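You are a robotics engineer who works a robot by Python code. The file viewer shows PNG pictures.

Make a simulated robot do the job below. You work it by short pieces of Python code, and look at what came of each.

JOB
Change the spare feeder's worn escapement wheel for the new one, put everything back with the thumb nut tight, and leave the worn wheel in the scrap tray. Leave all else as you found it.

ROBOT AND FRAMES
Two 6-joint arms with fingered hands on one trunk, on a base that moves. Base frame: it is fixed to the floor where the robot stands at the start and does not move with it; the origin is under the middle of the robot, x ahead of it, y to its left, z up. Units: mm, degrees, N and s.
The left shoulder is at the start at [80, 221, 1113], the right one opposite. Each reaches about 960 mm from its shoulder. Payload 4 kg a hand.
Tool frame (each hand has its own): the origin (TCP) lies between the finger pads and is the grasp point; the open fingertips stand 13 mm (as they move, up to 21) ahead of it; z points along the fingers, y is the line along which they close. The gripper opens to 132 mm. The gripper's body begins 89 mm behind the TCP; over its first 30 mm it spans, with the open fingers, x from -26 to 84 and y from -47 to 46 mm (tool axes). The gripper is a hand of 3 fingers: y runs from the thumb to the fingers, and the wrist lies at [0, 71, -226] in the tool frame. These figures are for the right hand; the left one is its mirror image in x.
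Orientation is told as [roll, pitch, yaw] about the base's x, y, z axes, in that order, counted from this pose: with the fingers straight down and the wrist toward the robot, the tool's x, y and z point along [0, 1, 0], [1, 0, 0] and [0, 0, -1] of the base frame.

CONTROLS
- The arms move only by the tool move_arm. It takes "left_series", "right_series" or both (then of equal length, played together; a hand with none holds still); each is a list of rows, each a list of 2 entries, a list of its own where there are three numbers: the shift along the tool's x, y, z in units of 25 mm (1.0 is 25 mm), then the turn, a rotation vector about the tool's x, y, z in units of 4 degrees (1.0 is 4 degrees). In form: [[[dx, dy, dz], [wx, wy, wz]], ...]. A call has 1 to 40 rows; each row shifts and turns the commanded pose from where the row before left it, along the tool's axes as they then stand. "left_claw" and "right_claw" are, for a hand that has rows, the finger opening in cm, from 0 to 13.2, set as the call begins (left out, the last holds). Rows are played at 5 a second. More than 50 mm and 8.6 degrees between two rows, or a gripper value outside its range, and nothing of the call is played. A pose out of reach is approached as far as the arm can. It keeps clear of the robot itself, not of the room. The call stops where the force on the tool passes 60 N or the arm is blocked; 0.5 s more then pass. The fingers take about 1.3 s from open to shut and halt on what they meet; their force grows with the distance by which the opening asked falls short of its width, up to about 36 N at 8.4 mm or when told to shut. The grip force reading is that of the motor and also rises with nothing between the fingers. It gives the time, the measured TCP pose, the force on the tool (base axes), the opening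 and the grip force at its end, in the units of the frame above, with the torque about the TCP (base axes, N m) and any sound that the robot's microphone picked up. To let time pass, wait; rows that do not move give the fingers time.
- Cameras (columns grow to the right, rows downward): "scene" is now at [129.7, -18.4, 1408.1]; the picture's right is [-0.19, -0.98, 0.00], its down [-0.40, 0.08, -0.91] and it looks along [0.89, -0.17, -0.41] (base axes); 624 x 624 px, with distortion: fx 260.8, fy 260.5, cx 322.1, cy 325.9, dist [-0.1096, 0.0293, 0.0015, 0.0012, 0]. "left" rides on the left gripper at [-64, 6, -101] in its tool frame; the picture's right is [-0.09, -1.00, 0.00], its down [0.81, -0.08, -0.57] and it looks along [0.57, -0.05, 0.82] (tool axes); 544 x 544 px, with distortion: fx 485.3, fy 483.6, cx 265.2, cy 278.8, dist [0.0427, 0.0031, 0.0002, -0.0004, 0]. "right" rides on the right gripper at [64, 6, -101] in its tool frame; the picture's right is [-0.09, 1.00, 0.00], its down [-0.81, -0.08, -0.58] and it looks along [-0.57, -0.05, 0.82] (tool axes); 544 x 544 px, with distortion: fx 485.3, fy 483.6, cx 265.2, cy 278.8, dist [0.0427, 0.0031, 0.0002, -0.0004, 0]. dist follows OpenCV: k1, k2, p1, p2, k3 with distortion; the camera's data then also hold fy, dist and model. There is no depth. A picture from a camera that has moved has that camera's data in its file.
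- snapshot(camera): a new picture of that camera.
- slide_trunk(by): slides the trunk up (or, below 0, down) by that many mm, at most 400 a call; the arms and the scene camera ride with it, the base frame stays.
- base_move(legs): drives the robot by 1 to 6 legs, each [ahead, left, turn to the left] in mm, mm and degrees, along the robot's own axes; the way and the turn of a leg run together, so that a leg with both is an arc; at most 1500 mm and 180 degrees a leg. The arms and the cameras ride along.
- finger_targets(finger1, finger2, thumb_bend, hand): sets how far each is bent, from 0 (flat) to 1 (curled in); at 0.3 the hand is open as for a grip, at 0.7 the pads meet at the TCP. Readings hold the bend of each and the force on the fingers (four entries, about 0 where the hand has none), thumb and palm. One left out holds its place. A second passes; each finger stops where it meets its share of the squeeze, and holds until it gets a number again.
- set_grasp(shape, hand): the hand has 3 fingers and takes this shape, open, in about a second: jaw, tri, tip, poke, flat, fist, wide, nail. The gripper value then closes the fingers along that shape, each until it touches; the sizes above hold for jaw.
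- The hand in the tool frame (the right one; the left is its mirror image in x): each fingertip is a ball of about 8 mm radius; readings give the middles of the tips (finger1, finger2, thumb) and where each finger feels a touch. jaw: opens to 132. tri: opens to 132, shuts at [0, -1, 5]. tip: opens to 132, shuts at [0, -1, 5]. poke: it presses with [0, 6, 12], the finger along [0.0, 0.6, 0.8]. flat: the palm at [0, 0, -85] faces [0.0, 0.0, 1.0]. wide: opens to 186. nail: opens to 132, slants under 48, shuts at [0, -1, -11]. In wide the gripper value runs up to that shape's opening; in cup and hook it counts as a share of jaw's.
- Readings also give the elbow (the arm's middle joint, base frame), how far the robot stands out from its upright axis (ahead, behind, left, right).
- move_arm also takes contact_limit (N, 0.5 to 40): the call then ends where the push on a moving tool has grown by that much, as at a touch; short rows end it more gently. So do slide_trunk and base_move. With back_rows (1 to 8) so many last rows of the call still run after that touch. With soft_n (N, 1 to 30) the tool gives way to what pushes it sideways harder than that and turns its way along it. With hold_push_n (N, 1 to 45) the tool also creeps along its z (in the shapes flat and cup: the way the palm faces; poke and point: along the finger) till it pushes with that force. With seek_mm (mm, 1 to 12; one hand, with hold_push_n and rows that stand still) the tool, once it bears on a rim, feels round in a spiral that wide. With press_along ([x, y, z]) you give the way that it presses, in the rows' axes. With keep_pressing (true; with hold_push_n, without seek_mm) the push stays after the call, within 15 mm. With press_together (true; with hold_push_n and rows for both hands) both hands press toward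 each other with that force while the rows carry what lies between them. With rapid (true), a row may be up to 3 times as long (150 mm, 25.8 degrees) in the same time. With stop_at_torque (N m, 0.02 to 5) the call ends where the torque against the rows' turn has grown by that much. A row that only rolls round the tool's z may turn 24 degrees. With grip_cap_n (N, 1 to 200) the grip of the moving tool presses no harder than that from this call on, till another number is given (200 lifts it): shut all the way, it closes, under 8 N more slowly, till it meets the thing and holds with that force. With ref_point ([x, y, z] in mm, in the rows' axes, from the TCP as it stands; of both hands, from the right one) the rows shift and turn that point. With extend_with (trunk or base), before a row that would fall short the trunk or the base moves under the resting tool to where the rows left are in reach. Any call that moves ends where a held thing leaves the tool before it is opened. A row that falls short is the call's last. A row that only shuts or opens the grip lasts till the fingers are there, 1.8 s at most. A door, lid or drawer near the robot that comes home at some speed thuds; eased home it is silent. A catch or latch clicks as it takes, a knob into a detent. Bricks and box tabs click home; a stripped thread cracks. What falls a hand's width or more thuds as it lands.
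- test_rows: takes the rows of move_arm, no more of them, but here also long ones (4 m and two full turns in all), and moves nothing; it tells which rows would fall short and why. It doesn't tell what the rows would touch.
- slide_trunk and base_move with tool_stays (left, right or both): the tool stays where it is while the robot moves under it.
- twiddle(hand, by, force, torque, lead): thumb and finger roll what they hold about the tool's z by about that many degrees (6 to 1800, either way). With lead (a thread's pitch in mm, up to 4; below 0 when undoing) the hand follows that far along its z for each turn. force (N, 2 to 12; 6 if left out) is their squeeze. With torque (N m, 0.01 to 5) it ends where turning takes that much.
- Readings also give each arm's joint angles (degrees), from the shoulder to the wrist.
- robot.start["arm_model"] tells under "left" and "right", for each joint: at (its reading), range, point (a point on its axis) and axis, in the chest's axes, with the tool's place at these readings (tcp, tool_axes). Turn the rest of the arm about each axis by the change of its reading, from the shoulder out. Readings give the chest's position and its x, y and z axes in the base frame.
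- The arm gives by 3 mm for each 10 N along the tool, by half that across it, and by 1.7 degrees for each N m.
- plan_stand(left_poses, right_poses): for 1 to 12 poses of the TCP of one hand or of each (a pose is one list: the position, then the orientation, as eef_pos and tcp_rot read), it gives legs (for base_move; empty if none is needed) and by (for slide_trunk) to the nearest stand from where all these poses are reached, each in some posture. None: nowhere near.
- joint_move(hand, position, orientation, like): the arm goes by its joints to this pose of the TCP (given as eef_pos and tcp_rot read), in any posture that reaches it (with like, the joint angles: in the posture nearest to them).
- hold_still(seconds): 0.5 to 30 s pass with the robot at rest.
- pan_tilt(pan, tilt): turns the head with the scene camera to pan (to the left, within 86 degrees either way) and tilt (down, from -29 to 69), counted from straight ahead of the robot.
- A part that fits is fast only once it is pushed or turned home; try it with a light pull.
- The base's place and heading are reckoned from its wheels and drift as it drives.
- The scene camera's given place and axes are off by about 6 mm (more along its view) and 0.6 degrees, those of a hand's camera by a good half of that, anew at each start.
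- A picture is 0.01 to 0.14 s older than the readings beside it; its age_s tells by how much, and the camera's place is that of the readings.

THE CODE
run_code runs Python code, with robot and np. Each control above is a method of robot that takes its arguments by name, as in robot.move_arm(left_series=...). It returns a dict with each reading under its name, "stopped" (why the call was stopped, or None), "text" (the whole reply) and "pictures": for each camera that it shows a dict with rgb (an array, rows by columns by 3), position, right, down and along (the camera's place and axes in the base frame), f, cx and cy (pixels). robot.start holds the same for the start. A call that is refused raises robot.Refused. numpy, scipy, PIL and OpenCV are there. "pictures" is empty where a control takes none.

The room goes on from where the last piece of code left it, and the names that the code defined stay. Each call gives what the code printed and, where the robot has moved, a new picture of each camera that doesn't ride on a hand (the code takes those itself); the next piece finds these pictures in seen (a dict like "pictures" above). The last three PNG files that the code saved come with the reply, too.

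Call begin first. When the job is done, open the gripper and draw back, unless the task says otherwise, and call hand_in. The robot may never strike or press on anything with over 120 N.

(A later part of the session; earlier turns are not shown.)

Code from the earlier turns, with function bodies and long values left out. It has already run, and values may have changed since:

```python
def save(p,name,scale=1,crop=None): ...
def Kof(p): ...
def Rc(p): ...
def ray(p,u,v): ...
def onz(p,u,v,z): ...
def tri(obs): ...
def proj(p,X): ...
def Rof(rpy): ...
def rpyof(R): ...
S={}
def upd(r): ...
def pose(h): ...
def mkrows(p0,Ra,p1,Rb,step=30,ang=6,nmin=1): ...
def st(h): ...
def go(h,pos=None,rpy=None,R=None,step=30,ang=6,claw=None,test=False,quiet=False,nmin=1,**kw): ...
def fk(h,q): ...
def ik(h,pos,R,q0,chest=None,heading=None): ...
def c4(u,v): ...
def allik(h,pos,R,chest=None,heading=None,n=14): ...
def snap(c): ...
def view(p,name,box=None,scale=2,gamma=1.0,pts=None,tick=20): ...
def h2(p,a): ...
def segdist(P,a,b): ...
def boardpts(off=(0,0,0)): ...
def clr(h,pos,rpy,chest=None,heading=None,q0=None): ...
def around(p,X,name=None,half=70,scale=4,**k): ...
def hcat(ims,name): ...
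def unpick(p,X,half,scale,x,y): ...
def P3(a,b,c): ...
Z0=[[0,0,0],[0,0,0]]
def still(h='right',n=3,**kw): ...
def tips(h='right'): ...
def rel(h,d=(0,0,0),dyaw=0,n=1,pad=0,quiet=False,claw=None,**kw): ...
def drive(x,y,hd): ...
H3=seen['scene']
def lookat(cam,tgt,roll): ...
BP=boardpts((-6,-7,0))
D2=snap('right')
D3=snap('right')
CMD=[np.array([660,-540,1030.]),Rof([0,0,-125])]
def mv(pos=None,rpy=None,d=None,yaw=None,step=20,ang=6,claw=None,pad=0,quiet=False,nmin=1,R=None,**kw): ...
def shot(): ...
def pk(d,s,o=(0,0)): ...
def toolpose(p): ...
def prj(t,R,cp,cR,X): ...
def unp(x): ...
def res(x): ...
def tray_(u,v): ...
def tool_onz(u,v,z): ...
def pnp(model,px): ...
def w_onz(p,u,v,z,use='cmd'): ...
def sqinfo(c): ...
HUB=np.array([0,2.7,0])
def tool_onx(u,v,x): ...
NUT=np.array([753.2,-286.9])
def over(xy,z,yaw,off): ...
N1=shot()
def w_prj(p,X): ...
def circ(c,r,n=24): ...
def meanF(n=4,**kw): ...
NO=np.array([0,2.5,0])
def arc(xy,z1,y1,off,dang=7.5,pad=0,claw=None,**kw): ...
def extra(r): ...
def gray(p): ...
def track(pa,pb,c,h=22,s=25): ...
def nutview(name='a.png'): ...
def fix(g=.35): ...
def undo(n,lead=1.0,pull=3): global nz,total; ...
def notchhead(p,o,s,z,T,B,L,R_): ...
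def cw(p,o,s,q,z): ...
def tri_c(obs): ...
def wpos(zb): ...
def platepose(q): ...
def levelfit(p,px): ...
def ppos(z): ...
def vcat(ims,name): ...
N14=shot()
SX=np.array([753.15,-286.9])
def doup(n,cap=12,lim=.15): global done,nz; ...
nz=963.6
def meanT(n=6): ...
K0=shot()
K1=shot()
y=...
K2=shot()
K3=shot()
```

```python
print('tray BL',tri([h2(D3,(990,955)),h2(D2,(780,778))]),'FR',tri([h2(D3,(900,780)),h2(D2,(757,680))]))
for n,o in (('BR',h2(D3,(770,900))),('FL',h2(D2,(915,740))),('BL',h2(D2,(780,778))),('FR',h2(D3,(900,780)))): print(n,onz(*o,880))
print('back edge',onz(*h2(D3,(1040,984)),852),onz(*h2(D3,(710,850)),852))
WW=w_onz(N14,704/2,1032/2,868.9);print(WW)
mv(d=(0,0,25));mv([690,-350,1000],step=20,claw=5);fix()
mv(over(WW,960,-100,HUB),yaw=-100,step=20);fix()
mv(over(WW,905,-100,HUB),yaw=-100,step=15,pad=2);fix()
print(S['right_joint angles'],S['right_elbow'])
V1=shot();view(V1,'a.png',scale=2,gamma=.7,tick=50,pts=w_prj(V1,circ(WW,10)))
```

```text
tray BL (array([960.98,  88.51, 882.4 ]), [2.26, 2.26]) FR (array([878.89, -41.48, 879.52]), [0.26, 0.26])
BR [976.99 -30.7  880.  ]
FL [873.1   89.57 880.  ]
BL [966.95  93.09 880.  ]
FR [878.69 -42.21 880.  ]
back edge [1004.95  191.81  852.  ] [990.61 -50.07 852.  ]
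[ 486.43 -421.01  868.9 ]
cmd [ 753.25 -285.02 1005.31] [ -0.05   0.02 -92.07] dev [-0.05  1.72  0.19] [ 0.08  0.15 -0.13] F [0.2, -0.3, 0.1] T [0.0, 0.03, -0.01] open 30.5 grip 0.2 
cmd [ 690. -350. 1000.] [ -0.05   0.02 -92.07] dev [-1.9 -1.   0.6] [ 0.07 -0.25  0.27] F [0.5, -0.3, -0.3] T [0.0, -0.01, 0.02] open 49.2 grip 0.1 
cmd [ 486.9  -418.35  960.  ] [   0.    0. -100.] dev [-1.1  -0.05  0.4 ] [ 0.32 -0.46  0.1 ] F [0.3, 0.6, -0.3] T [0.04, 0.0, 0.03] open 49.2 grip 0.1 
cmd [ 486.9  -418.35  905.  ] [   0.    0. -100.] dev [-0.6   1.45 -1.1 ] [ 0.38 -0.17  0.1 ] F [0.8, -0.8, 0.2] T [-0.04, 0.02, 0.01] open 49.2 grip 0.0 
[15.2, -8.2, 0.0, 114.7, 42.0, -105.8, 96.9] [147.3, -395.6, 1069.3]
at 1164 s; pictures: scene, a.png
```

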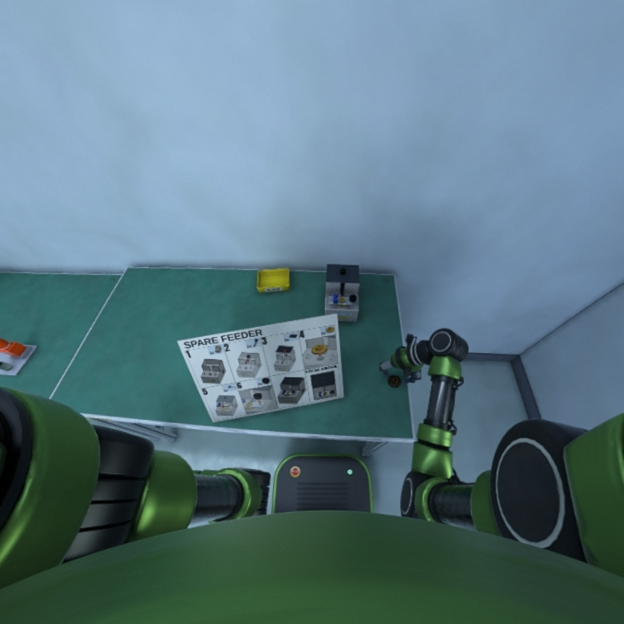

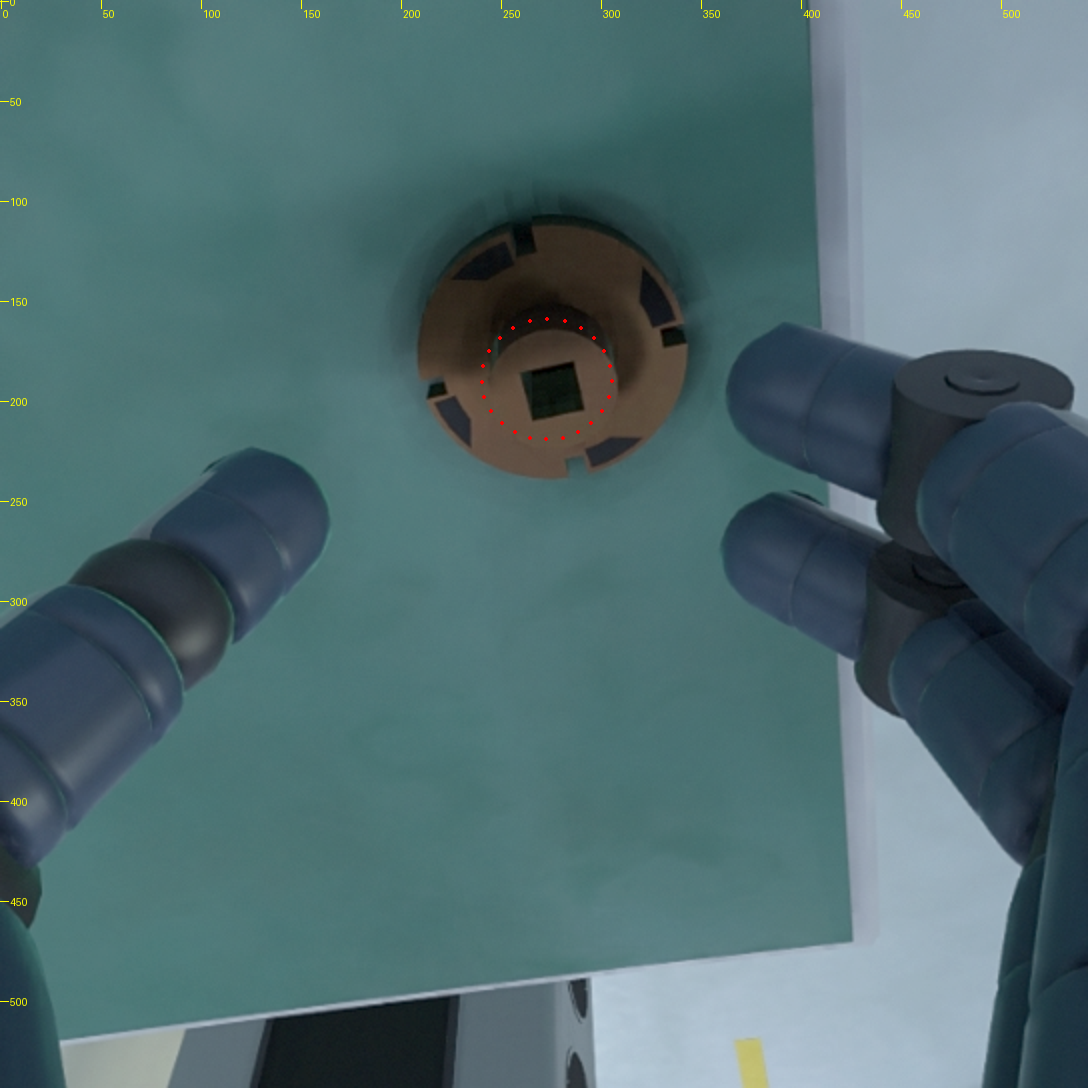

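```python
WW=w_onz(V1,552/2-.5,391/2-.5,868.9);print(WW)
mv(over(WW,880,-100,HUB),yaw=-100,step=6,claw=2.6,pad=4);fix()
mv(over(WW,865,-100,HUB),yaw=-100,step=.6,contact_limit=2.5)
mv(d=(0,0,.4),quiet=True)
still(n=10,right_claw=0,grip_cap_n=11); print(S['right_opening'],S['right_fingertips'],S['right_finger forces'])
mv(d=(0,0,40),step=5,pad=2);fix();print(S['right_opening'],S['right_finger forces'],meanF(4))
V2=shot();view(V2,'a.png',(130,100,420,340),scale=3,gamma=.7)
TR=np.array([922,35])
for (bx,by,hd) in [(130,480,60),(130,520,50),(150,450,60),(120,430,70)]:
  for cz in (1400,1450):
    print(bx,by,hd,cz)
    for y in (-130,-150,-170):
        clr('right',[922,45,875],[0,0,y],chest=[bx,by,cz],heading=hd,q0=[80,40,0,50,30,-70,130])
```

```text
[ 484.71 -421.4   868.9 ]
cmd [ 485.17 -418.74  880.  ] [   0.    0. -100.] dev [-0.47 -0.36 -0.3 ] [-0.23 -0.16  0.  ] F [0.4, -0.5, 0.2] T [0.01, 0.01, 0.0] open 25.8 grip 0.0 
cmd [ 485.12 -418.78  869.6 ] [   0.02   -0.02 -100.  ] dev [-0.12  0.28  0.  ] [-0.2  -0.05  0.  ] F [0.1, 0.8, -0.2] T [-0.06, 0.01, -0.02] open 25.8 grip 0.0 STOP stopped in row 18 (right hand): the force on the tool changed by as mu
13.6 [[12.4, 14.6, 4.7], [-11.6, 13.1, 4.4], [-0.1, -13.8, 3.3]] [4.2, 4.2, 0.1, 0.0, 9.0, 0.0]
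cmd [ 485.12 -418.78  910.  ] [   0.02   -0.02 -100.  ] dev [ 0.98 -0.82 -0.2 ] [-0.12 -0.17  0.  ] F [-0.1, 0.1, -0.6] T [0.01, 0.0, 0.0] open 13.1 grip 10.6 
13.1 [4.6, 4.7, 0.0, 0.0, 9.7, 0.0] [-0.01  0.09 -0.58]
130 480 60 1400
[922.  45. 875.] [0, 0, -130] q [100.74  60.28   0.    12.11  41.23 -75.02  77.1 ] err 19.3 upper 182 fore 184 hand 324 cam 451
[922.  45. 875.] [0, 0, -150] q [100.48  59.74   0.    12.11  42.37 -63.52  92.71] err 1.4 upper 180 fore 182 hand 325 cam 431
[922.  45. 875.] [0, 0, -170] q [ 99.4   46.95   0.    37.46  33.91 -60.56 119.86] err 0.0 upper 128 fore 128 hand 322 cam 410
130 480 60 1450
[922.  45. 875.] [0, 0, -130] q [100.63  56.56   0.    12.11  42.1  -70.46  73.87] err 37.2 upper 201 fore 201 hand 312 cam 451
[922.  45. 875.] [0, 0, -150] q [100.36  55.92   0.    12.11  44.14 -58.91  88.92] err 19.9 upper 198 fore 198 hand 313 cam 431
[922.  45. 875.] [0, 0, -170] q [ 99.38  55.39   0.    12.11  41.69 -46.71 106.82] err 4.4 upper 198 fore 198 hand 319 cam 410
130 520 50 1400
[922.  45. 875.] [0, 0, -130] q [ 90.15  60.44   0.    12.11  41.34 -74.11  77.36] err 26.0 upper 178 fore 180 hand 319 cam 451
[922.  45. 875.] [0, 0, -150] q [ 89.87  59.89   0.    12.11  42.41 -62.6   92.99] err 8.2 upper 177 fore 178 hand 320 cam 431
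[922.  45. 875.] [0, 0, -170] q [ 88.83  50.53   0.    30.55  34.81 -57.51 118.23] err 0.0 upper 136 fore 136 hand 322 cam 410
130 520 50 1450
[922.  45. 875.] [0, 0, -130] q [ 90.04  56.74   0.    12.11  42.23 -69.62  74.15] err 43.8 upper 197 fore 197 hand 308 cam 451
[922.  45. 875.] [0, 0, -150] q [ 89.75  56.1    0.    12.11  44.21 -58.06  89.22] err 26.6 upper 194 fore 194 hand 308 cam 431
[922.  45. 875.] [0, 0, -170] q [ 88.76  55.57   0.    12.11  41.64 -45.88 107.2 ] err 11.2 upper 194 fore 194 hand 315 cam 410
150 450 60 1400
[922.  45. 875.] [0, 0, -130] q [ 99.98  51.38   0.    28.95  40.25 -82.55  83.77] err 0.0 upper 149 fore 154 hand 337 cam 451
[922.  45. 875.] [0, 0, -150] q [ 99.59  42.85   0.    45.1   38.34 -75.4  104.6 ] err 0.0 upper 117 fore 120 hand 326 cam 431
[922.  45. 875.] [0, 0, -170] q [ 98.4   37.64   0.    54.42  31.46 -66.47 125.41] err 0.0 upper 107 fore 110 hand 322 cam 410
150 450 60 1450
[922.  45. 875.] [0, 0, -130] q [ 99.92  55.7    0.    12.11  42.16 -71.86  74.87] err 12.0 upper 207 fore 207 hand 329 cam 451
[922.  45. 875.] [0, 0, -150] q [ 99.6   47.6    0.    27.54  41.26 -65.54  95.9 ] err 0.0 upper 165 fore 165 hand 326 cam 431
[922.  45. 875.] [0, 0, -170] q [ 98.41  39.73   0.    42.26  34.35 -58.01 119.22] err 0.0 upper 131 fore 131 hand 322 cam 410
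120 430 70 1400
[922.  45. 875.] [0, 0, -130] q [107.    60.5    0.    12.11  38.54 -72.46  80.91] err 32.0 upper 189 fore 193 hand 350 cam 451
[922.  45. 875.] [0, 0, -150] q [107.    56.17   0.    19.94  37.88 -64.    99.49] err 23.0 upper 168 fore 170 hand 347 cam 431
[922.  45. 875.] [0, 0, -170] q [107.    46.3    0.    38.94  31.15 -59.69 123.07] err 12.3 upper 127 fore 128 hand 334 cam 410
120 430 70 1450
[922.  45. 875.] [0, 0, -130] q [107.    56.74   0.    12.11  39.65 -67.83  77.64] err 43.9 upper 207 fore 207 hand 337 cam 451
[922.  45. 875.] [0, 0, -150] q [107.    56.07   0.    12.11  41.22 -56.26  92.85] err 28.7 upper 204 fore 204 hand 334 cam 431
[922.  45. 875.] [0, 0, -170] q [107.    55.47   0.    12.09  39.15 -44.92 110.11] err 12.7 upper 200 fore 200 hand 332 cam 410
at 1176 s; pictures: scene, a.png
```

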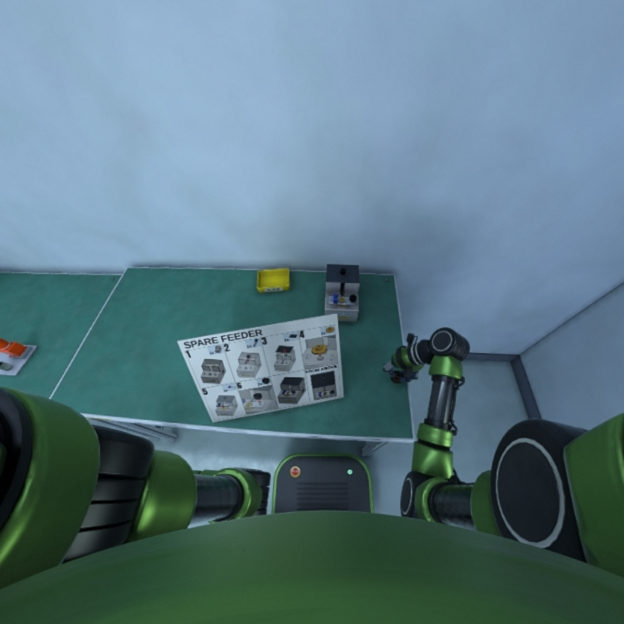

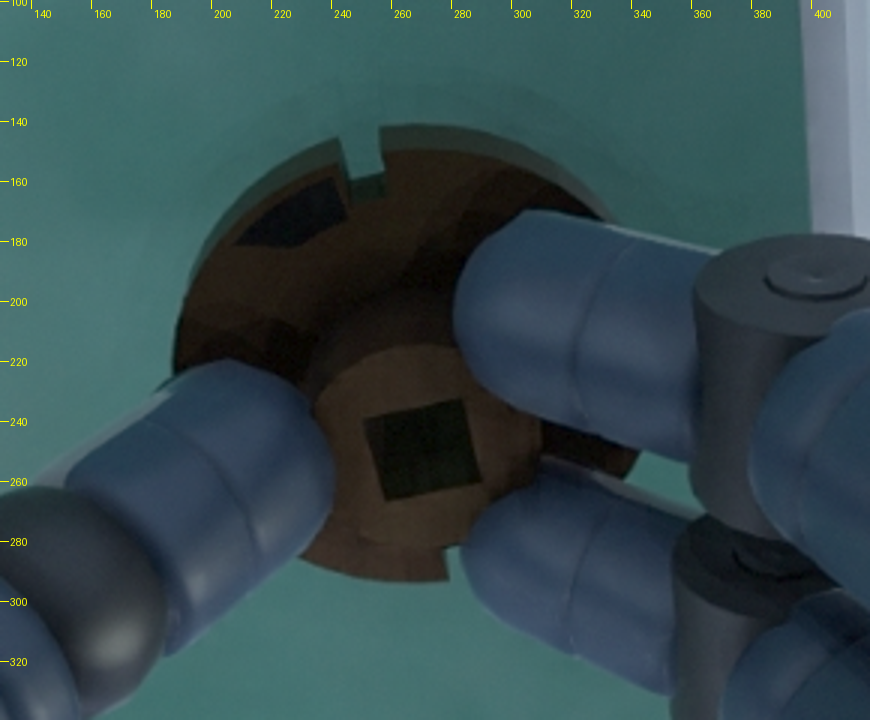

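```python
def clr2(pos,R,chest,hd,q0):
    q,e,pts=ik('right',pos,R,q0,chest,hd)
    return q,e,min(segdist(BP,pts[1],pts[3]),segdist(BP,pts[3],pts[5]))
out=[]
for bx,hd in ((130,55),(130,65)):
  for by in (150,250,350,430,500):
    for cz in (1400,1450,1500,1540,1580):
      for yw in (-150,-170):
        R=Rof([0,0,yw]);ok=True;cs=[];q=[80,40,0,50,30,-70,130];qs=[]
        for z in (874,930):
            q,e,c_=clr2([915,40,z],R,[bx,by,cz],hd,q);cs.append(c_);qs.append(q)
            if e>.5 or q[3]<24 or q[0]>103 or abs(q[6])>165: ok=False;break
        if ok: out.append((round(min(cs)),bx,by,hd,cz,yw,np.round(cs),np.round(qs[0])))
for o in sorted(out,key=lambda o:-o[0])[:16]: print(o)
```

```text
(147, 130, 250, 55, 1580, -150, array([186., 147.]), array([ 75.,  35.,   0.,  26.,  46., -43., 100.]))
(142, 130, 250, 65, 1580, -170, array([172., 142.]), array([ 88.,  32.,   0.,  33.,  37., -35., 122.]))
(133, 130, 250, 55, 1580, -170, array([158., 133.]), array([ 73.,  29.,   0.,  37.,  32., -34., 130.]))
(127, 130, 350, 55, 1540, -170, array([157., 127.]), array([ 83.,  35.,   0.,  34.,  36., -42., 121.]))
(125, 130, 150, 65, 1580, -150, array([145., 125.]), array([ 79.,  27.,   0.,  41.,  39., -44., 113.]))
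(125, 130, 350, 65, 1500, -150, array([154., 125.]), array([ 98.,  41.,   0.,  32.,  42., -59.,  99.]))
(122, 130, 150, 55, 1580, -150, array([140., 122.]), array([ 64.,  26.,   0.,  42.,  38., -42., 118.]))
(118, 130, 500, 55, 1400, -170, array([125., 118.]), array([ 95.,  48.,   0.,  36.,  34., -60., 119.]))
(116, 130, 150, 65, 1580, -170, array([130., 116.]), array([ 77.,  23.,   0.,  47.,  24., -35., 143.]))
(114, 130, 150, 55, 1580, -170, array([126., 114.]), array([ 62.,  24.,   0.,  46.,  20., -33., 150.]))
(114, 130, 430, 55, 1450, -150, array([134., 114.]), array([ 91.,  44.,   0.,  33.,  40., -65., 101.]))
(111, 130, 250, 65, 1540, -150, array([132., 111.]), array([ 89.,  30.,   0.,  43.,  40., -54., 107.]))
(104, 130, 350, 55, 1500, -150, array([123., 104.]), array([ 85.,  36.,   0.,  41.,  40., -60., 105.]))
(104, 130, 350, 65, 1500, -170, array([121., 104.]), array([ 97.,  34.,   0.,  43.,  34., -51., 123.]))
(100, 130, 250, 55, 1540, -150, array([117., 100.]), array([ 75.,  28.,   0.,  46.,  38., -53., 112.]))
(96, 130, 250, 65, 1540, -170, array([111.,  96.]), array([ 88.,  26.,   0.,  50.,  29., -44., 132.]))
at 1176 s; pictures: none, as the robot has not moved
```

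```python
mv([520,-450,1000],yaw=-130,step=15);fix()
upd(robot.slide_trunk(by=132)); CMD[0],CMD[1]=pose('right'); st('right'); st('left'); print(S['chest position'],S['trunk travel left (down, up)'],S['right_elbow'])
V3=shot();view(V3,'a.png',scale=1.6,gamma=.8,tick=50)
upd(robot.pan_tilt(pan=86,tilt=35));H5=snap('scene');view(H5,'b.png',scale=1.6,tick=50)
```

```text
cmd [ 520. -450. 1000.] [   0.    0. -130.] dev [-1.   0.8  1.9] [0.  0.  0.1] F [-0.5, -0.1, -1.3] T [-0.01, 0.02, -0.02] open 12.8 grip 10.4 
right pos [ 518.  -449.6 1131.7] rot [   0.     0.  -129.8] F [-0.1, 0.1, -1.2] T [-0.01, -0.01, 0.0] open 12.8 grip 10.8 stopped None
left pos [153.  367.3 939.9] rot [ 10.1 -25.8  65.8] F [-0.1, 0.4, 0.1] T [0.03, -0.01, -0.01] open 132.1 grip 0.1 stopped None
[83.3, -182.9, 1575.4] [-830.0, 10.0] [182.1, -407.6, 1198.3]
at 1182 s; pictures: scene, a.png, b.png
```

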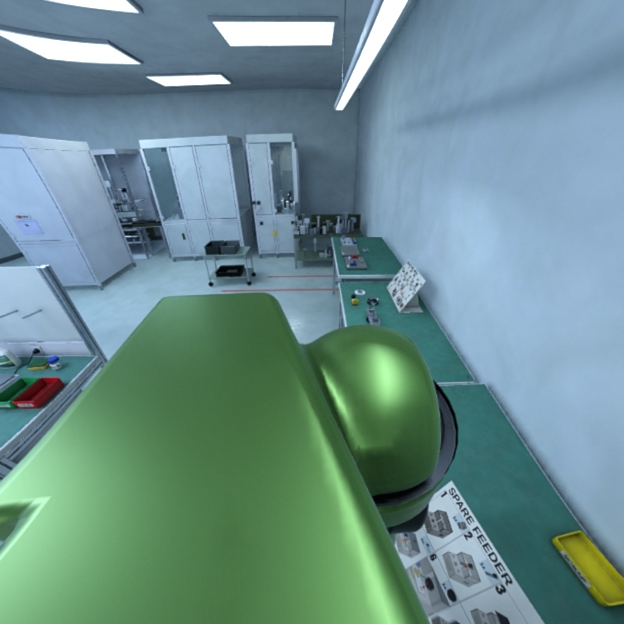

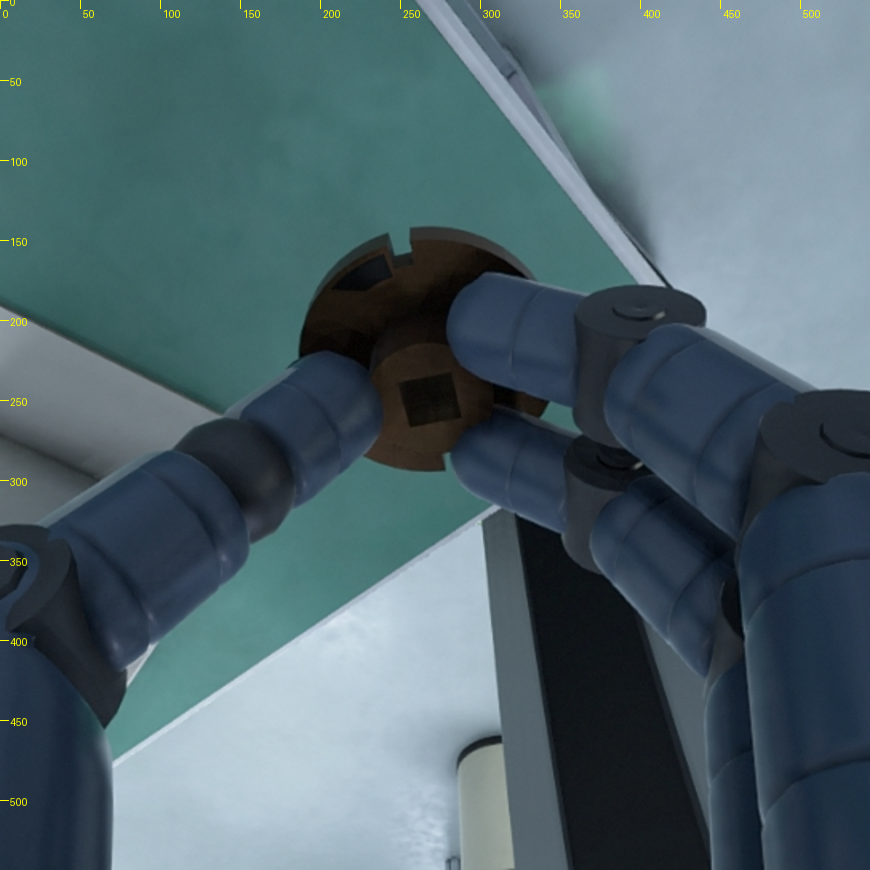

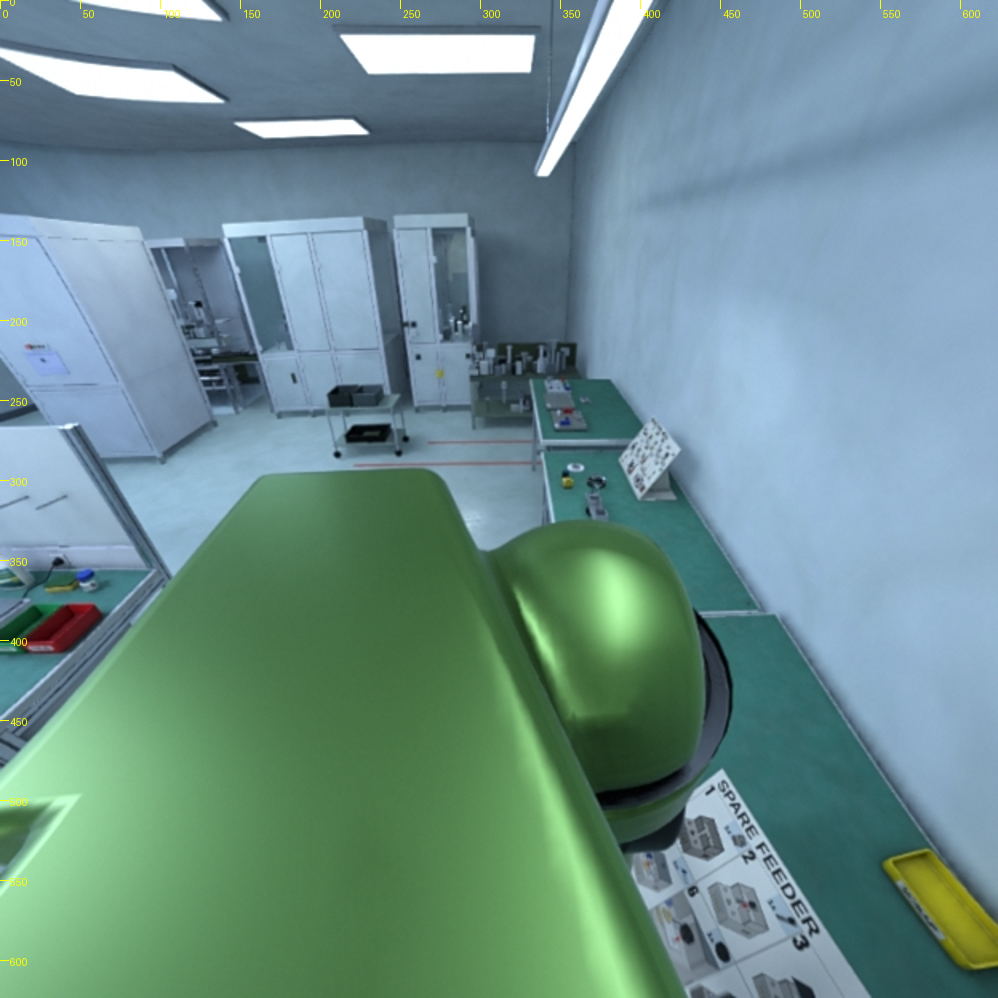

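```python
for z in (750,850,950): print(z,onz(H5,95,357,z),onz(H5,0,445,z))
print('column edges',tri([(V3,302,325),(N14,0,0)])[0] if False else '', [w_onz(V3,u,v,z) for u,v,z in ((302,325,300),(322,543,900),(443,543,900))])
q=np.array(S['right_joint angles'])
for p,y in (([560,-480,1200],-135),([620,-520,1220],-140)):
    clr('right',p,[0,0,y])
print('turned')
for p in ([760,420,1200],[850,380,1100],[880,350,960],[900,250,930],[912,150,930],[917,80,930],[917,35,930],[917,35,874]):
    q=clr('right',p,[0,0,-150 if p[1]<300 else -125],chest=[130,250,1578],heading=55,q0=[60,40,0,50,30,-70,130])
```

```text
750 [-1330.56  1227.83   750.  ] [-1376.99   607.64   750.  ]
850 [-1199.04  1108.39   850.  ] [-1241.26   544.43   850.  ]
950 [-1067.51   988.95   950.  ] [-1105.53   481.22   950.  ]
column edges  [array([-65.66,   2.41, 300.  ]), array([ 39.31, -78.74, 900.  ]), array([ -71.  , -193.68,  900.  ])]
[ 560. -480. 1200.] [0, 0, -135] q [  19.92    9.72    0.    124.76   38.24 -110.07  136.62] err 0.0 upper 388 fore 380 hand 270 cam 357
[ 620. -520. 1220.] [0, 0, -140] q [  21.81   19.83    0.    113.93   36.53 -108.15  138.04] err 0.0 upper 375 fore 374 hand 317 cam 411
turned
[ 760.  420. 1200.] [0, 0, -125] q [ 29.26  13.63   0.   118.61  18.33 -95.87 158.67] err 0.0 upper 116 fore 116 hand 363 cam 413
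[ 850.  380. 1100.] [0, 0, -125] q [ 38.41  16.48   0.    95.91  23.81 -80.1  144.34] err 0.0 upper 115 fore 115 hand 388 cam 444
[880. 350. 960.] [0, 0, -125] q [ 42.76  18.39   0.    69.64  30.06 -60.22 128.59] err 0.0 upper 119 fore 119 hand 371 cam 460
[900. 250. 930.] [0, 0, -150] q [ 51.75  17.37   0.    66.05  22.41 -48.93 143.66] err 0.0 upper 112 fore 112 hand 349 cam 438
[912. 150. 930.] [0, 0, -150] q [ 63.35  20.47   0.    61.52  29.89 -52.75 129.52] err 0.0 upper 122 fore 122 hand 340 cam 428
[917.  80. 930.] [0, 0, -150] q [ 70.92  24.44   0.    55.45  34.15 -54.94 120.28] err 0.0 upper 137 fore 137 hand 329 cam 418
[917.  35. 930.] [0, 0, -150] q [ 75.57  27.56   0.    50.46  36.56 -56.06 114.46] err 0.0 upper 149 fore 149 hand 320 cam 409
[917.  35. 874.] [0, 0, -150] q [ 75.59  36.68   0.    23.93  46.52 -42.95  99.27] err 0.0 upper 198 fore 190 hand 319 cam 425
at 1182 s; pictures: none, as the robot has not moved
```

```python
clr('right',[790,-500,1220],[0,0,-140])
mv([600,-490,1210],yaw=-138,step=15);mv([790,-500,1220],yaw=-140,step=15);fix()
print(S['right_elbow'],S['right_joint angles'],S['chest position'],S['right_finger forces'])
upd(robot.pan_tilt(pan=-10,tilt=55))
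drive(60,245,0); st('right')
r=upd(robot.base_move(legs=[[0,0,55]]));print(r['stopped'],S['robot x, y, heading']);st('right');st('left')
upd(robot.pan_tilt(pan=-60,tilt=55))
H6=snap('scene');view(H6,'a.png',(150,150,500,500),scale=3,pts=proj(H6,[[488,191,1121],[579,-222,1121],[877,-31,880],[873,90,880],[967,93,880],[977,-31,880],[879,-42,880]]))
```

```text
[ 790. -500. 1220.] [0, 0, -140] q [ 13.89  40.67   0.    77.63  31.25 -91.75 134.72] err 0.0 upper 350 fore 350 hand 363 cam 459
cmd [ 600. -490. 1210.] [   0.    0. -138.] dev [0.5 0.2 2.5] [ 0.05 -0.36 -0.3 ] F [-1.1, -0.4, -1.3] T [-0.02, -0.02, 0.01] open 12.9 grip 11.2 
cmd [ 790. -500. 1220.] [   0.    0. -140.] dev [2.4 0.  2.9] [ 0.17  0.27 -0.2 ] F [-0.4, 0.7, 0.1] T [0.01, 0.01, -0.04] open 13.1 grip 11.1 
[428.4, -466.5, 1315.5] [14.0, 40.6, 0.0, 78.5, 31.3, -92.4, 135.3] [85.6, -182.3, 1574.5] [5.3, 4.7, 0.0, 0.0, 9.3, 0.1]
base [59.2, 247.1, -0.2] None
right pos [ 765.9  -82.2 1220.6] rot [  -0.3    0.1 -140.8] F [-0.1, 0.6, -1.4] T [0.04, 0.0, -0.03] open 13.0 grip 11.3 stopped None
None [55.1, 244.7, 54.9]
right pos [ 726.7  643.5 1221.6] rot [ -0.1   0.  -85.4] F [-0.4, 0.7, -0.8] T [-0.01, 0.0, 0.01] open 12.7 grip 10.9 stopped None
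left pos [-350.9  619.8  939.4] rot [ 10.  -25.8 120.8] F [-1.4, -0.3, -0.3] T [0.01, -0.01, 0.0] open 132.1 grip 0.1 stopped None
at 1197 s; pictures: scene, a.png
```

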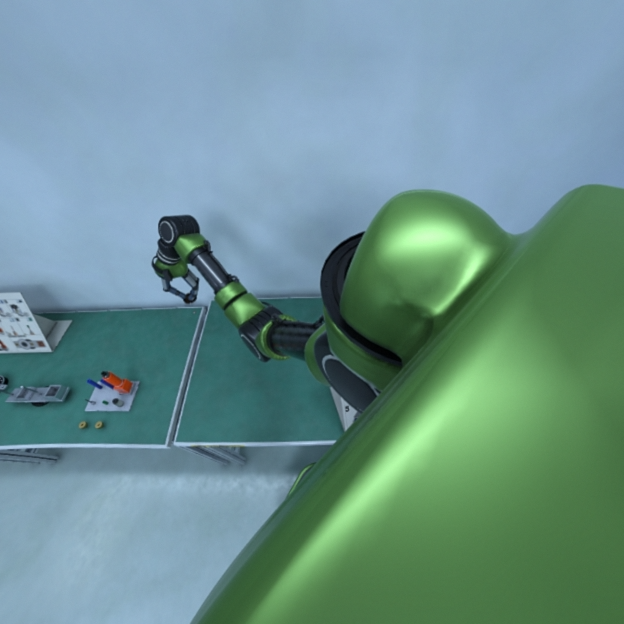

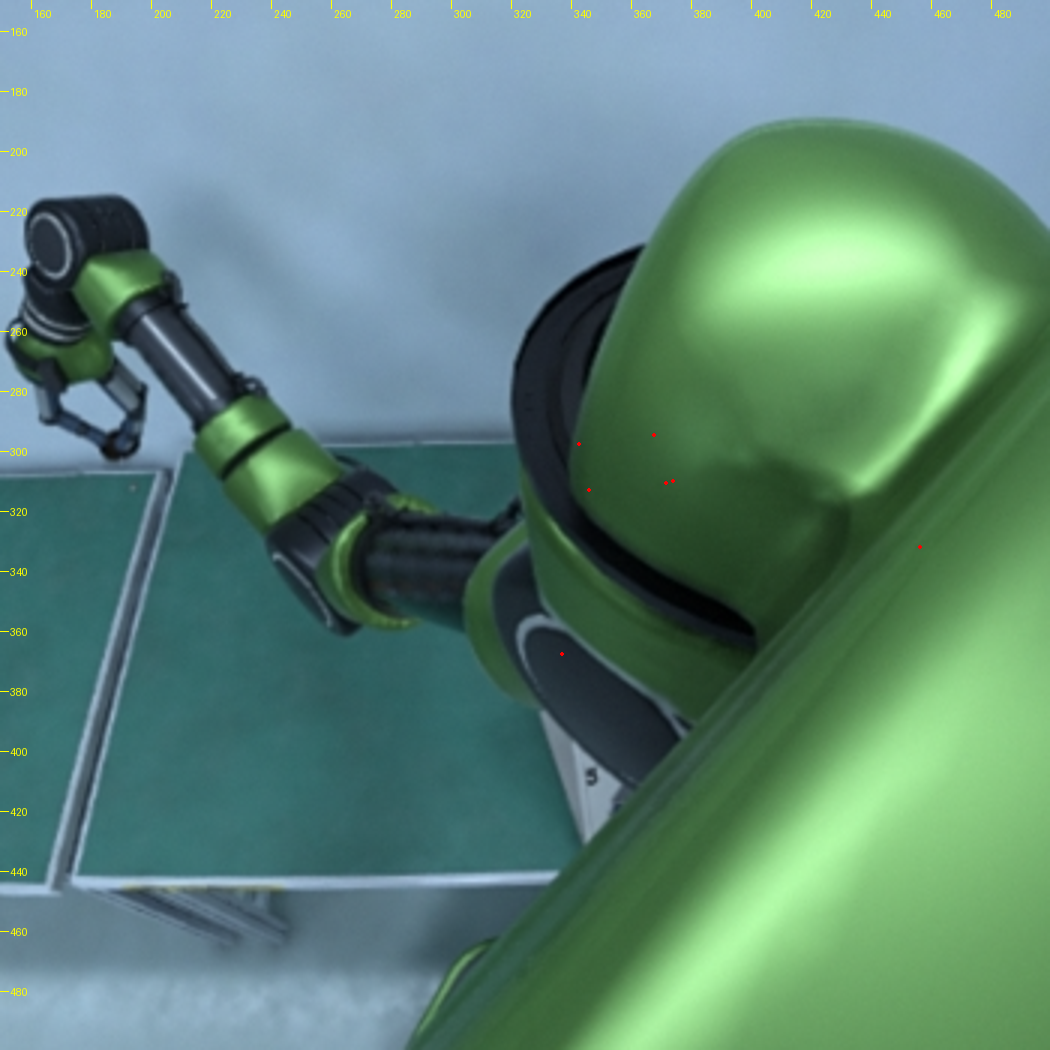

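```python
print('now FL',onz(H6,174.5,442,851),'BL',onz(H6,210,300,851),'front',onz(H6,335,441,851),'board BL',onz(H6,345,431,851))
print('before BL',onz(H3,143,285,851),'board BL',onz(H3,224,429,851))
drive(128,252,55); CMD[0],CMD[1]=pose('right'); st('right')
for p,y in (([860,520,1150],-100),([900,380,1060],-120),([905,230,1010],-140),([910,120,985],-150),([915,35,960],-150),([915,35,874],-150)):
    clr('right',p,[0,0,y])
```

```text
now FL [368.33 781.16 851.  ] BL [1038.94  747.85  851.  ] front [332.17 202.59 851.  ] board BL [363.21 162.74 851.  ]
before BL [1032.75  739.02  851.  ] board BL [350.87 169.68 851.  ]
base [133.3, 253.1, 55.3] None
right pos [ 799.5  651.6 1223.1] rot [  0.    0.1 -85.2] F [-0.1, 0.2, -1.0] T [0.02, 0.01, 0.04] open 12.7 grip 10.8 stopped None
[ 860.  520. 1150.] [0, 0, -100] q [ 27.1   30.65   0.    82.89  30.49 -86.84 133.61] err 0.0 upper 198 fore 198 hand 489 cam 550
[ 900.  380. 1060.] [0, 0, -120] q [ 40.89  22.59   0.    80.47  28.52 -74.82 133.57] err 0.0 upper 139 fore 139 hand 425 cam 490
[ 905.  230. 1010.] [0, 0, -140] q [ 55.85  17.22   0.    80.08  27.03 -67.39 135.37] err 0.0 upper 110 fore 110 hand 371 cam 440
[910. 120. 985.] [0, 0, -150] q [ 67.36  18.92   0.    73.48  28.8  -63.75 131.38] err 0.0 upper 114 fore 114 hand 341 cam 412
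[915.  35. 960.] [0, 0, -150] q [ 76.26  24.97   0.    60.13  34.44 -62.21 118.58] err 0.0 upper 136 fore 136 hand 323 cam 402
[915.  35. 874.] [0, 0, -150] q [ 76.26  34.16   0.    29.05  44.83 -45.22 101.3 ] err 0.0 upper 183 fore 178 hand 317 cam 423
at 1199 s; pictures: scene
```

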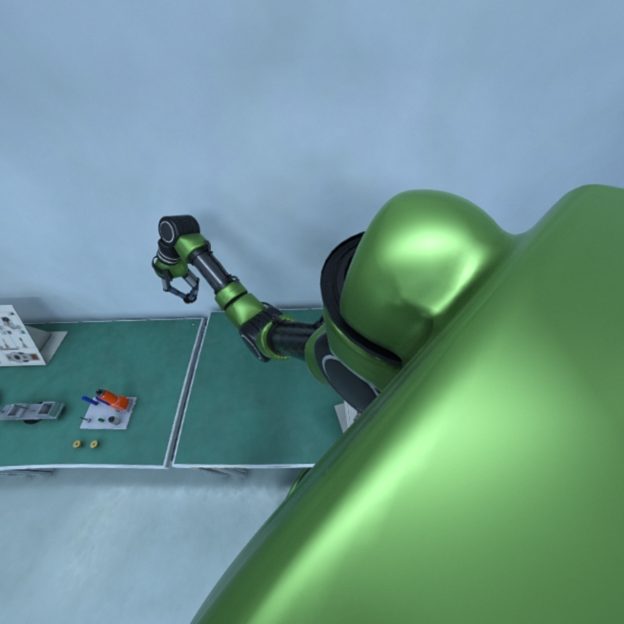

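```python
path=(([850,560,1080],-100),([880,460,950],-120),([915,330,935],-135),([925,200,935],-145),([925,110,935],-150),([925,35,935],-150))
for p,y in path: clr('right',p,[0,0,y])
for p,y in path:
    r=mv(p,yaw=y,step=12,contact_limit=None if p[1]>300 else 8) if p[1]<=300 else mv(p,yaw=y,step=15)
    if r['stopped']:break
    fix()
print(S['chest position'],S['right_elbow'])
V4=shot();view(V4,'a.png',scale=2,gamma=.8,tick=50)
```

```text
[ 850.  560. 1080.] [0, 0, -100] q [ 23.03  30.18   0.    71.77  29.64 -74.86 131.13] err 0.0 upper 200 fore 200 hand 491 cam 554
[880. 460. 950.] [0, 0, -120] q [ 31.91  24.83   0.    58.57  28.73 -53.28 131.93] err 0.0 upper 159 fore 159 hand 416 cam 506
[915. 330. 935.] [0, 0, -135] q [ 45.11  22.67   0.    59.39  28.23 -51.23 133.09] err 0.0 upper 137 fore 137 hand 389 cam 484
[925. 200. 935.] [0, 0, -145] q [ 58.66  21.76   0.    60.79  29.94 -53.37 129.51] err 0.0 upper 128 fore 128 hand 366 cam 456
[925. 110. 935.] [0, 0, -150] q [ 68.09  23.58   0.    58.01  32.41 -54.81 124.25] err 0.0 upper 134 fore 134 hand 344 cam 431
[925.  35. 935.] [0, 0, -150] q [ 75.87  28.36   0.    50.37  36.48 -56.81 114.66] err 0.0 upper 152 fore 152 hand 328 cam 416
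cmd [ 850.  560. 1080.] [   0.    0. -100.] dev [-0.6  0.  -1.6] [-0.08  0.12  0.1 ] F [0.3, 0.7, -1.2] T [0.0, -0.02, 0.03] open 12.7 grip 10.9 
cmd [880. 460. 950.] [   0.    0. -120.] dev [ 0.4  0.4 -0.1] [-0.04  0.14 -0.2 ] F [0.4, 1.0, -1.5] T [0.02, 0.02, 0.0] open 12.7 grip 10.9 
cmd [915. 330. 935.] [   0.    0. -135.] dev [-0.7 -0.4 -1.1] [ 0.    0.14 -0.3 ] F [-1.3, 0.4, -1.4] T [0.03, 0.01, -0.01] open 12.7 grip 11.4 
cmd [925. 200. 935.] [   0.    0. -145.] dev [-0.3 -0.7 -2.2] [0.07 0.42 0.1 ] F [0.1, -0.9, -1.5] T [-0.01, 0.01, 0.0] open 12.7 grip 11.1 
cmd [925. 110. 935.] [   0.    0. -150.] dev [0.6 1.3 0. ] [ 0.07  0.27 -0.  ] F [-0.1, -0.5, -1.5] T [0.0, 0.02, -0.01] open 12.7 grip 10.6 
cmd [925.  35. 935.] [   0.    0. -150.] dev [0.1 0.4 0.9] [ 0.07  0.27 -0.  ] F [0.3, 0.6, -0.7] T [0.01, 0.0, 0.0] open 12.7 grip 10.7 
[134.6, 252.3, 1575.3] [554.9, 117.9, 1264.9]
at 1221 s; pictures: scene, a.png
```

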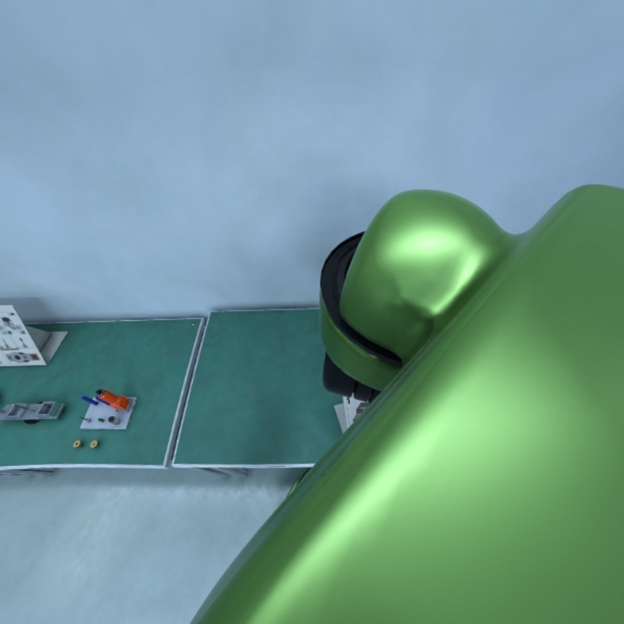

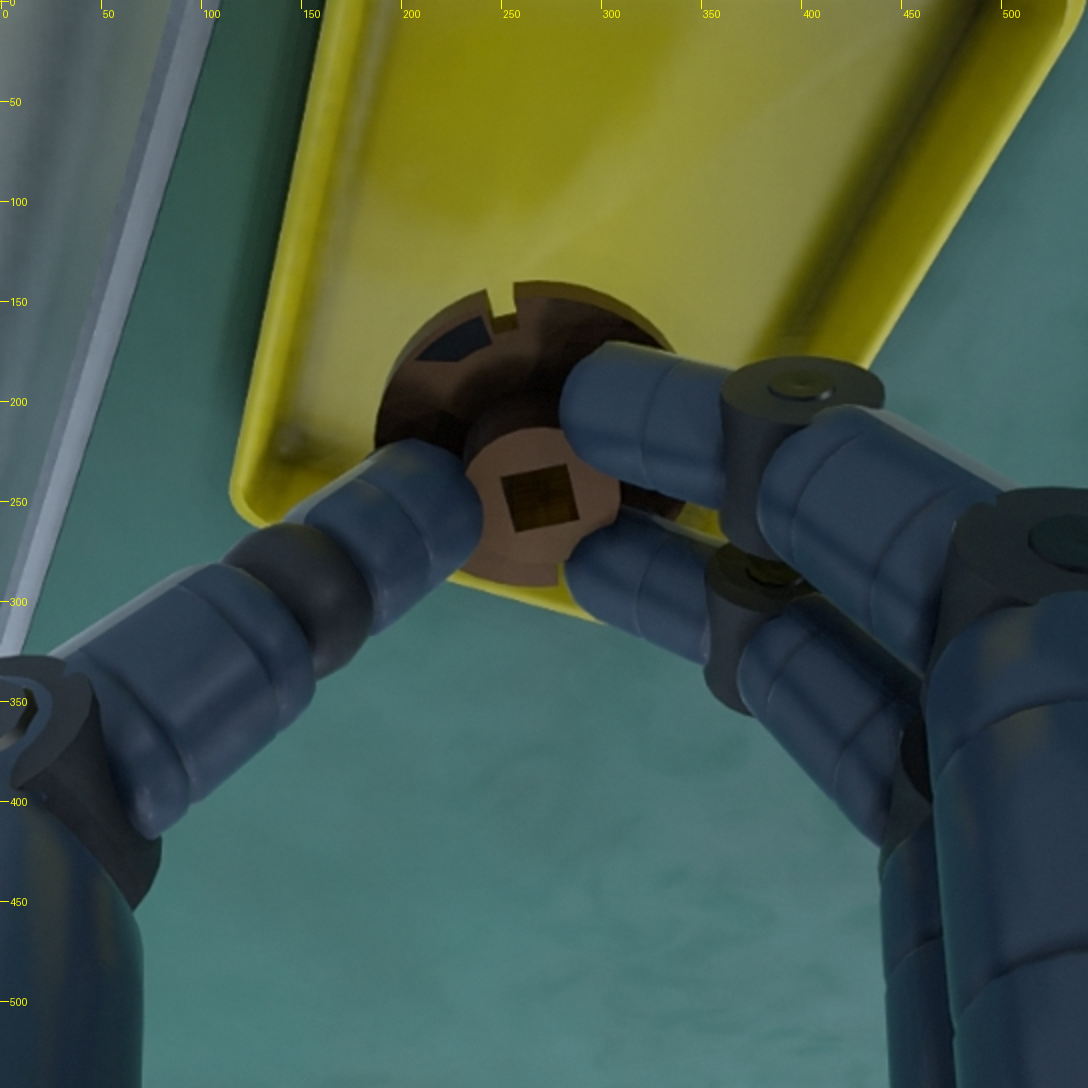

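```python
for n,q in dict(BL=(232,505),back=(325,0),front1=(1080,20),front2=(870,365),left1=(450,583),left2=(600,622)).items(): print(n,cw(V4,(0,0),2,q,880))
for p in ([925,35,874],[928,35,874],[922,35,874]): clr('right',p,[0,0,-150]);clr('right',p,[0,0,-140])
```

```text
BL [961.62  89.47 880.  ]
back [970.89   2.34 880.  ]
front1 [873.69 -39.07 880.  ]
front2 [868.76  15.26 880.  ]
left1 [917.13  89.36 880.  ]
left2 [885.04  85.7  880.  ]
[925.  35. 874.] [0, 0, -150] q [ 75.68  37.9    0.    22.39  46.88 -42.73  98.74] err 0.0 upper 204 fore 198 hand 326 cam 432
[925.  35. 874.] [0, 0, -140] q [ 76.36  43.25   0.    12.11  51.13 -46.02  84.77] err 4.2 upper 235 fore 223 hand 328 cam 442
[928.  35. 874.] [0, 0, -150] q [ 75.56  40.4    0.    17.46  48.88 -41.03  96.14] err 0.0 upper 219 fore 211 hand 329 cam 435
[928.  35. 874.] [0, 0, -140] q [ 76.22  43.36   0.    12.11  51.13 -45.86  84.87] err 6.1 upper 236 fore 224 hand 329 cam 445
[922.  35. 874.] [0, 0, -150] q [ 75.79  36.21   0.    25.62  45.72 -43.86 100.27] err 0.0 upper 194 fore 189 hand 324 cam 429
[922.  35. 874.] [0, 0, -140] q [ 76.49  43.15   0.    12.11  51.13 -46.19  84.67] err 2.4 upper 234 fore 222 hand 326 cam 440
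at 1221 s; pictures: none, as the robot has not moved
```

```python
mv([920,33,900],yaw=-152,step=6,contact_limit=5);fix()
mv([920,33,884],yaw=-152,step=2,contact_limit=4);fix(.2)
r=mv(d=(0,0,-16),step=.7,contact_limit=2.5);print(meanF(4),S['chest position'],S['right_joint angles'])
V5=shot();view(V5,'a.png',scale=2,gamma=.8,tick=50)
```

```text
cmd [920.  33. 900.] [   0.    0. -152.] dev [-0.8 -0.1 -0.8] [-0.08 -0.27  0.2 ] F [0.3, 0.4, -1.1] T [0.0, 0.0, 0.03] open 12.7 grip 10.8 
cmd [920.  33. 884.] [   0.    0. -152.] dev [ 0.1 -0.5  1. ] [ 0.05 -0.31 -0.3 ] F [-0.4, -0.7, -1.6] T [0.01, -0.02, 0.0] open 12.7 grip 11.2 
cmd [920.02  32.9  874.6 ] [   0.01    0.04 -152.04] dev [-0.42  0.6   0.  ] [ 0.04 -0.27 -0.26] F [-0.4, 0.0, 1.0] T [0.02, 0.02, -0.02] open 12.6 grip 10.7 STOP stopped in row 17 (right hand): the force on the tool changed by as mu
[-0.74 -0.29  0.78] [134.2, 252.5, 1575.3] [76.2, 34.3, 0.0, 29.1, 44.7, -43.8, 103.2]
at 1230 s; pictures: scene, a.png
```

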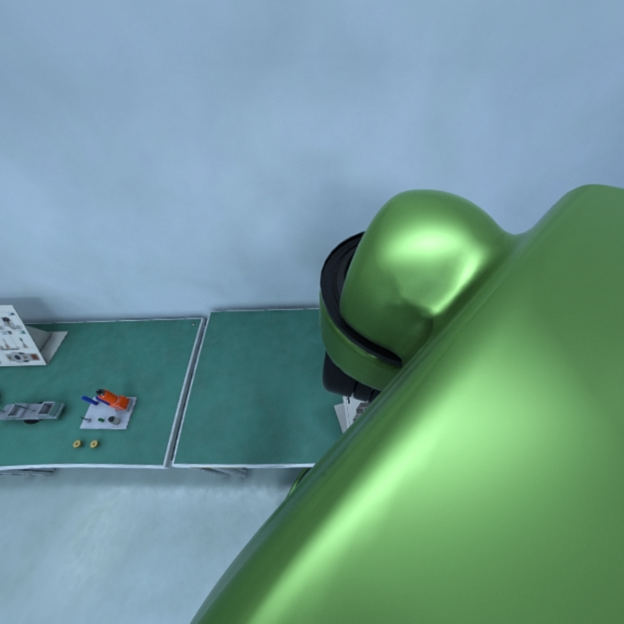

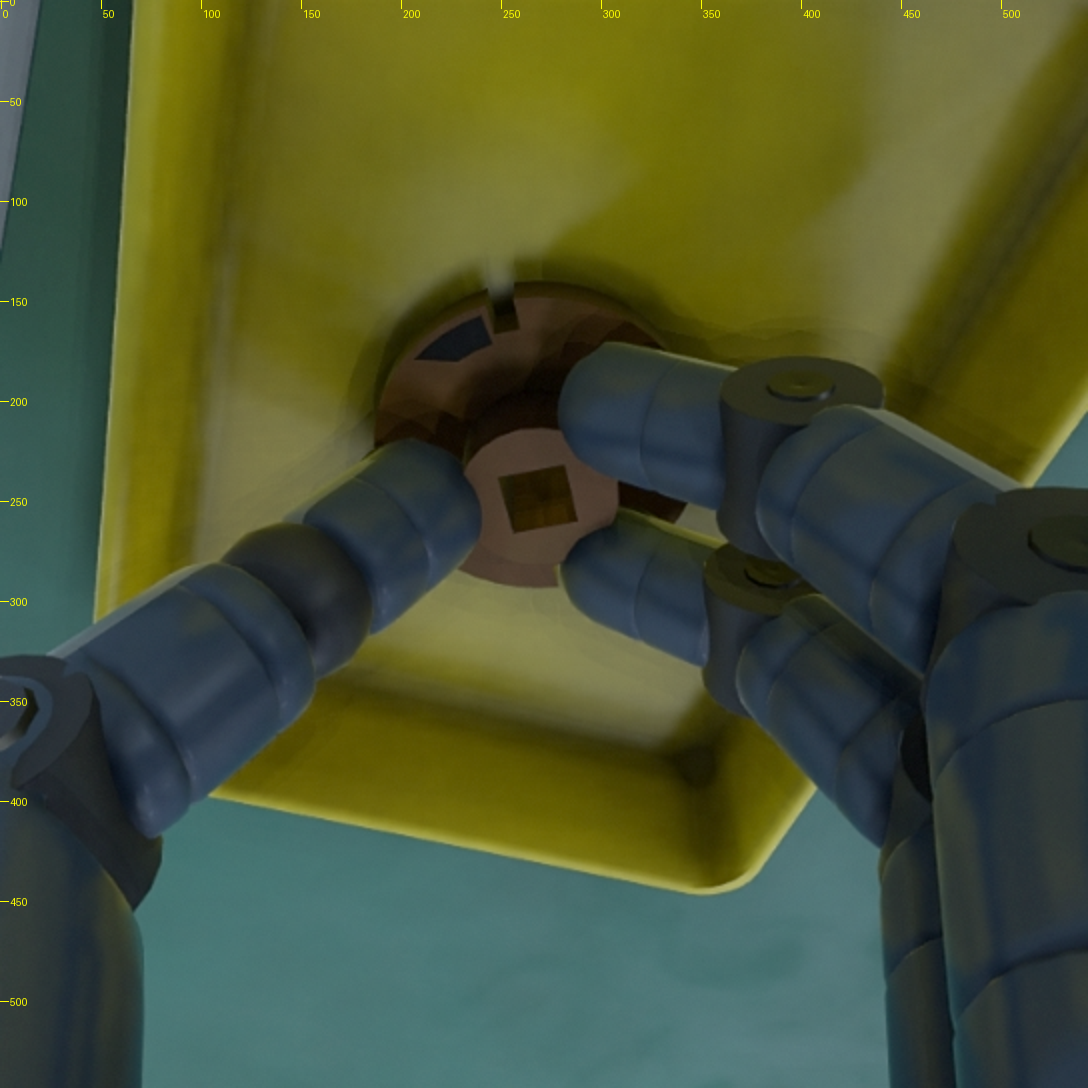

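```python
still(n=7,right_claw=2.3)
mv([922,33,935],yaw=-150,step=6);fix()
still(n=4,right_claw=5)
V6=shot();view(V6,'a.png',scale=1.6,gamma=.8,tick=50)
for p,y in (([925,110,935],-150),([922,200,935],-145),([912,330,935],-135),([880,460,950],-120),([850,560,1080],-100),([800,650,1222],-85)):
    r=mv(p,yaw=y,step=15)
    if r['stopped']:break
    fix()
```

```text
cmd [922.  33. 935.] [   0.    0. -150.] dev [ 1.2 -0.1 -2.1] [-0.09 -0.05 -0.2 ] F [0.4, 0.5, 0.2] T [0.0, 0.04, 0.0] open 23.9 grip 0.1 
cmd [925. 110. 935.] [   0.    0. -150.] dev [-1.2  1.2  0. ] [-0.22 -0.01 -0.2 ] F [0.1, 0.1, 0.3] T [0.02, -0.01, -0.02] open 50.8 grip 0.1 
cmd [922. 200. 935.] [   0.    0. -145.] dev [1.4 0.  0.1] [-0.11  0.16  0.1 ] F [-0.7, -0.3, -0.7] T [0.0, -0.01, -0.01] open 50.8 grip 0.0 
cmd [912. 330. 935.] [   0.    0. -135.] dev [-1.2  1.1 -0.8] [ 0.14 -0.14  0.  ] F [-0.6, 0.7, 0.5] T [0.0, -0.04, -0.02] open 50.8 grip 0.1 
cmd [880. 460. 950.] [   0.    0. -120.] dev [-1.3  0.8  2.1] [ 0.09 -0.05  0.2 ] F [-0.2, 0.2, -0.4] T [-0.03, 0.03, 0.03] open 50.8 grip 0.1 
cmd [ 850.  560. 1080.] [   0.    0. -100.] dev [0.6 1.  1.8] [-0.23 -0.16  0.  ] F [-0.2, -0.8, 0.3] T [0.01, -0.01, -0.01] open 50.8 grip 0.2 
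cmd [ 800.  650. 1222.] [  0.   0. -85.] dev [ 0.   0.1 -0.3] [0.2  0.02 0.  ] F [-0.5, 0.0, 0.1] T [0.01, -0.01, -0.02] open 50.8 grip 0.2
at 1251 s; pictures: scene, a.png
```

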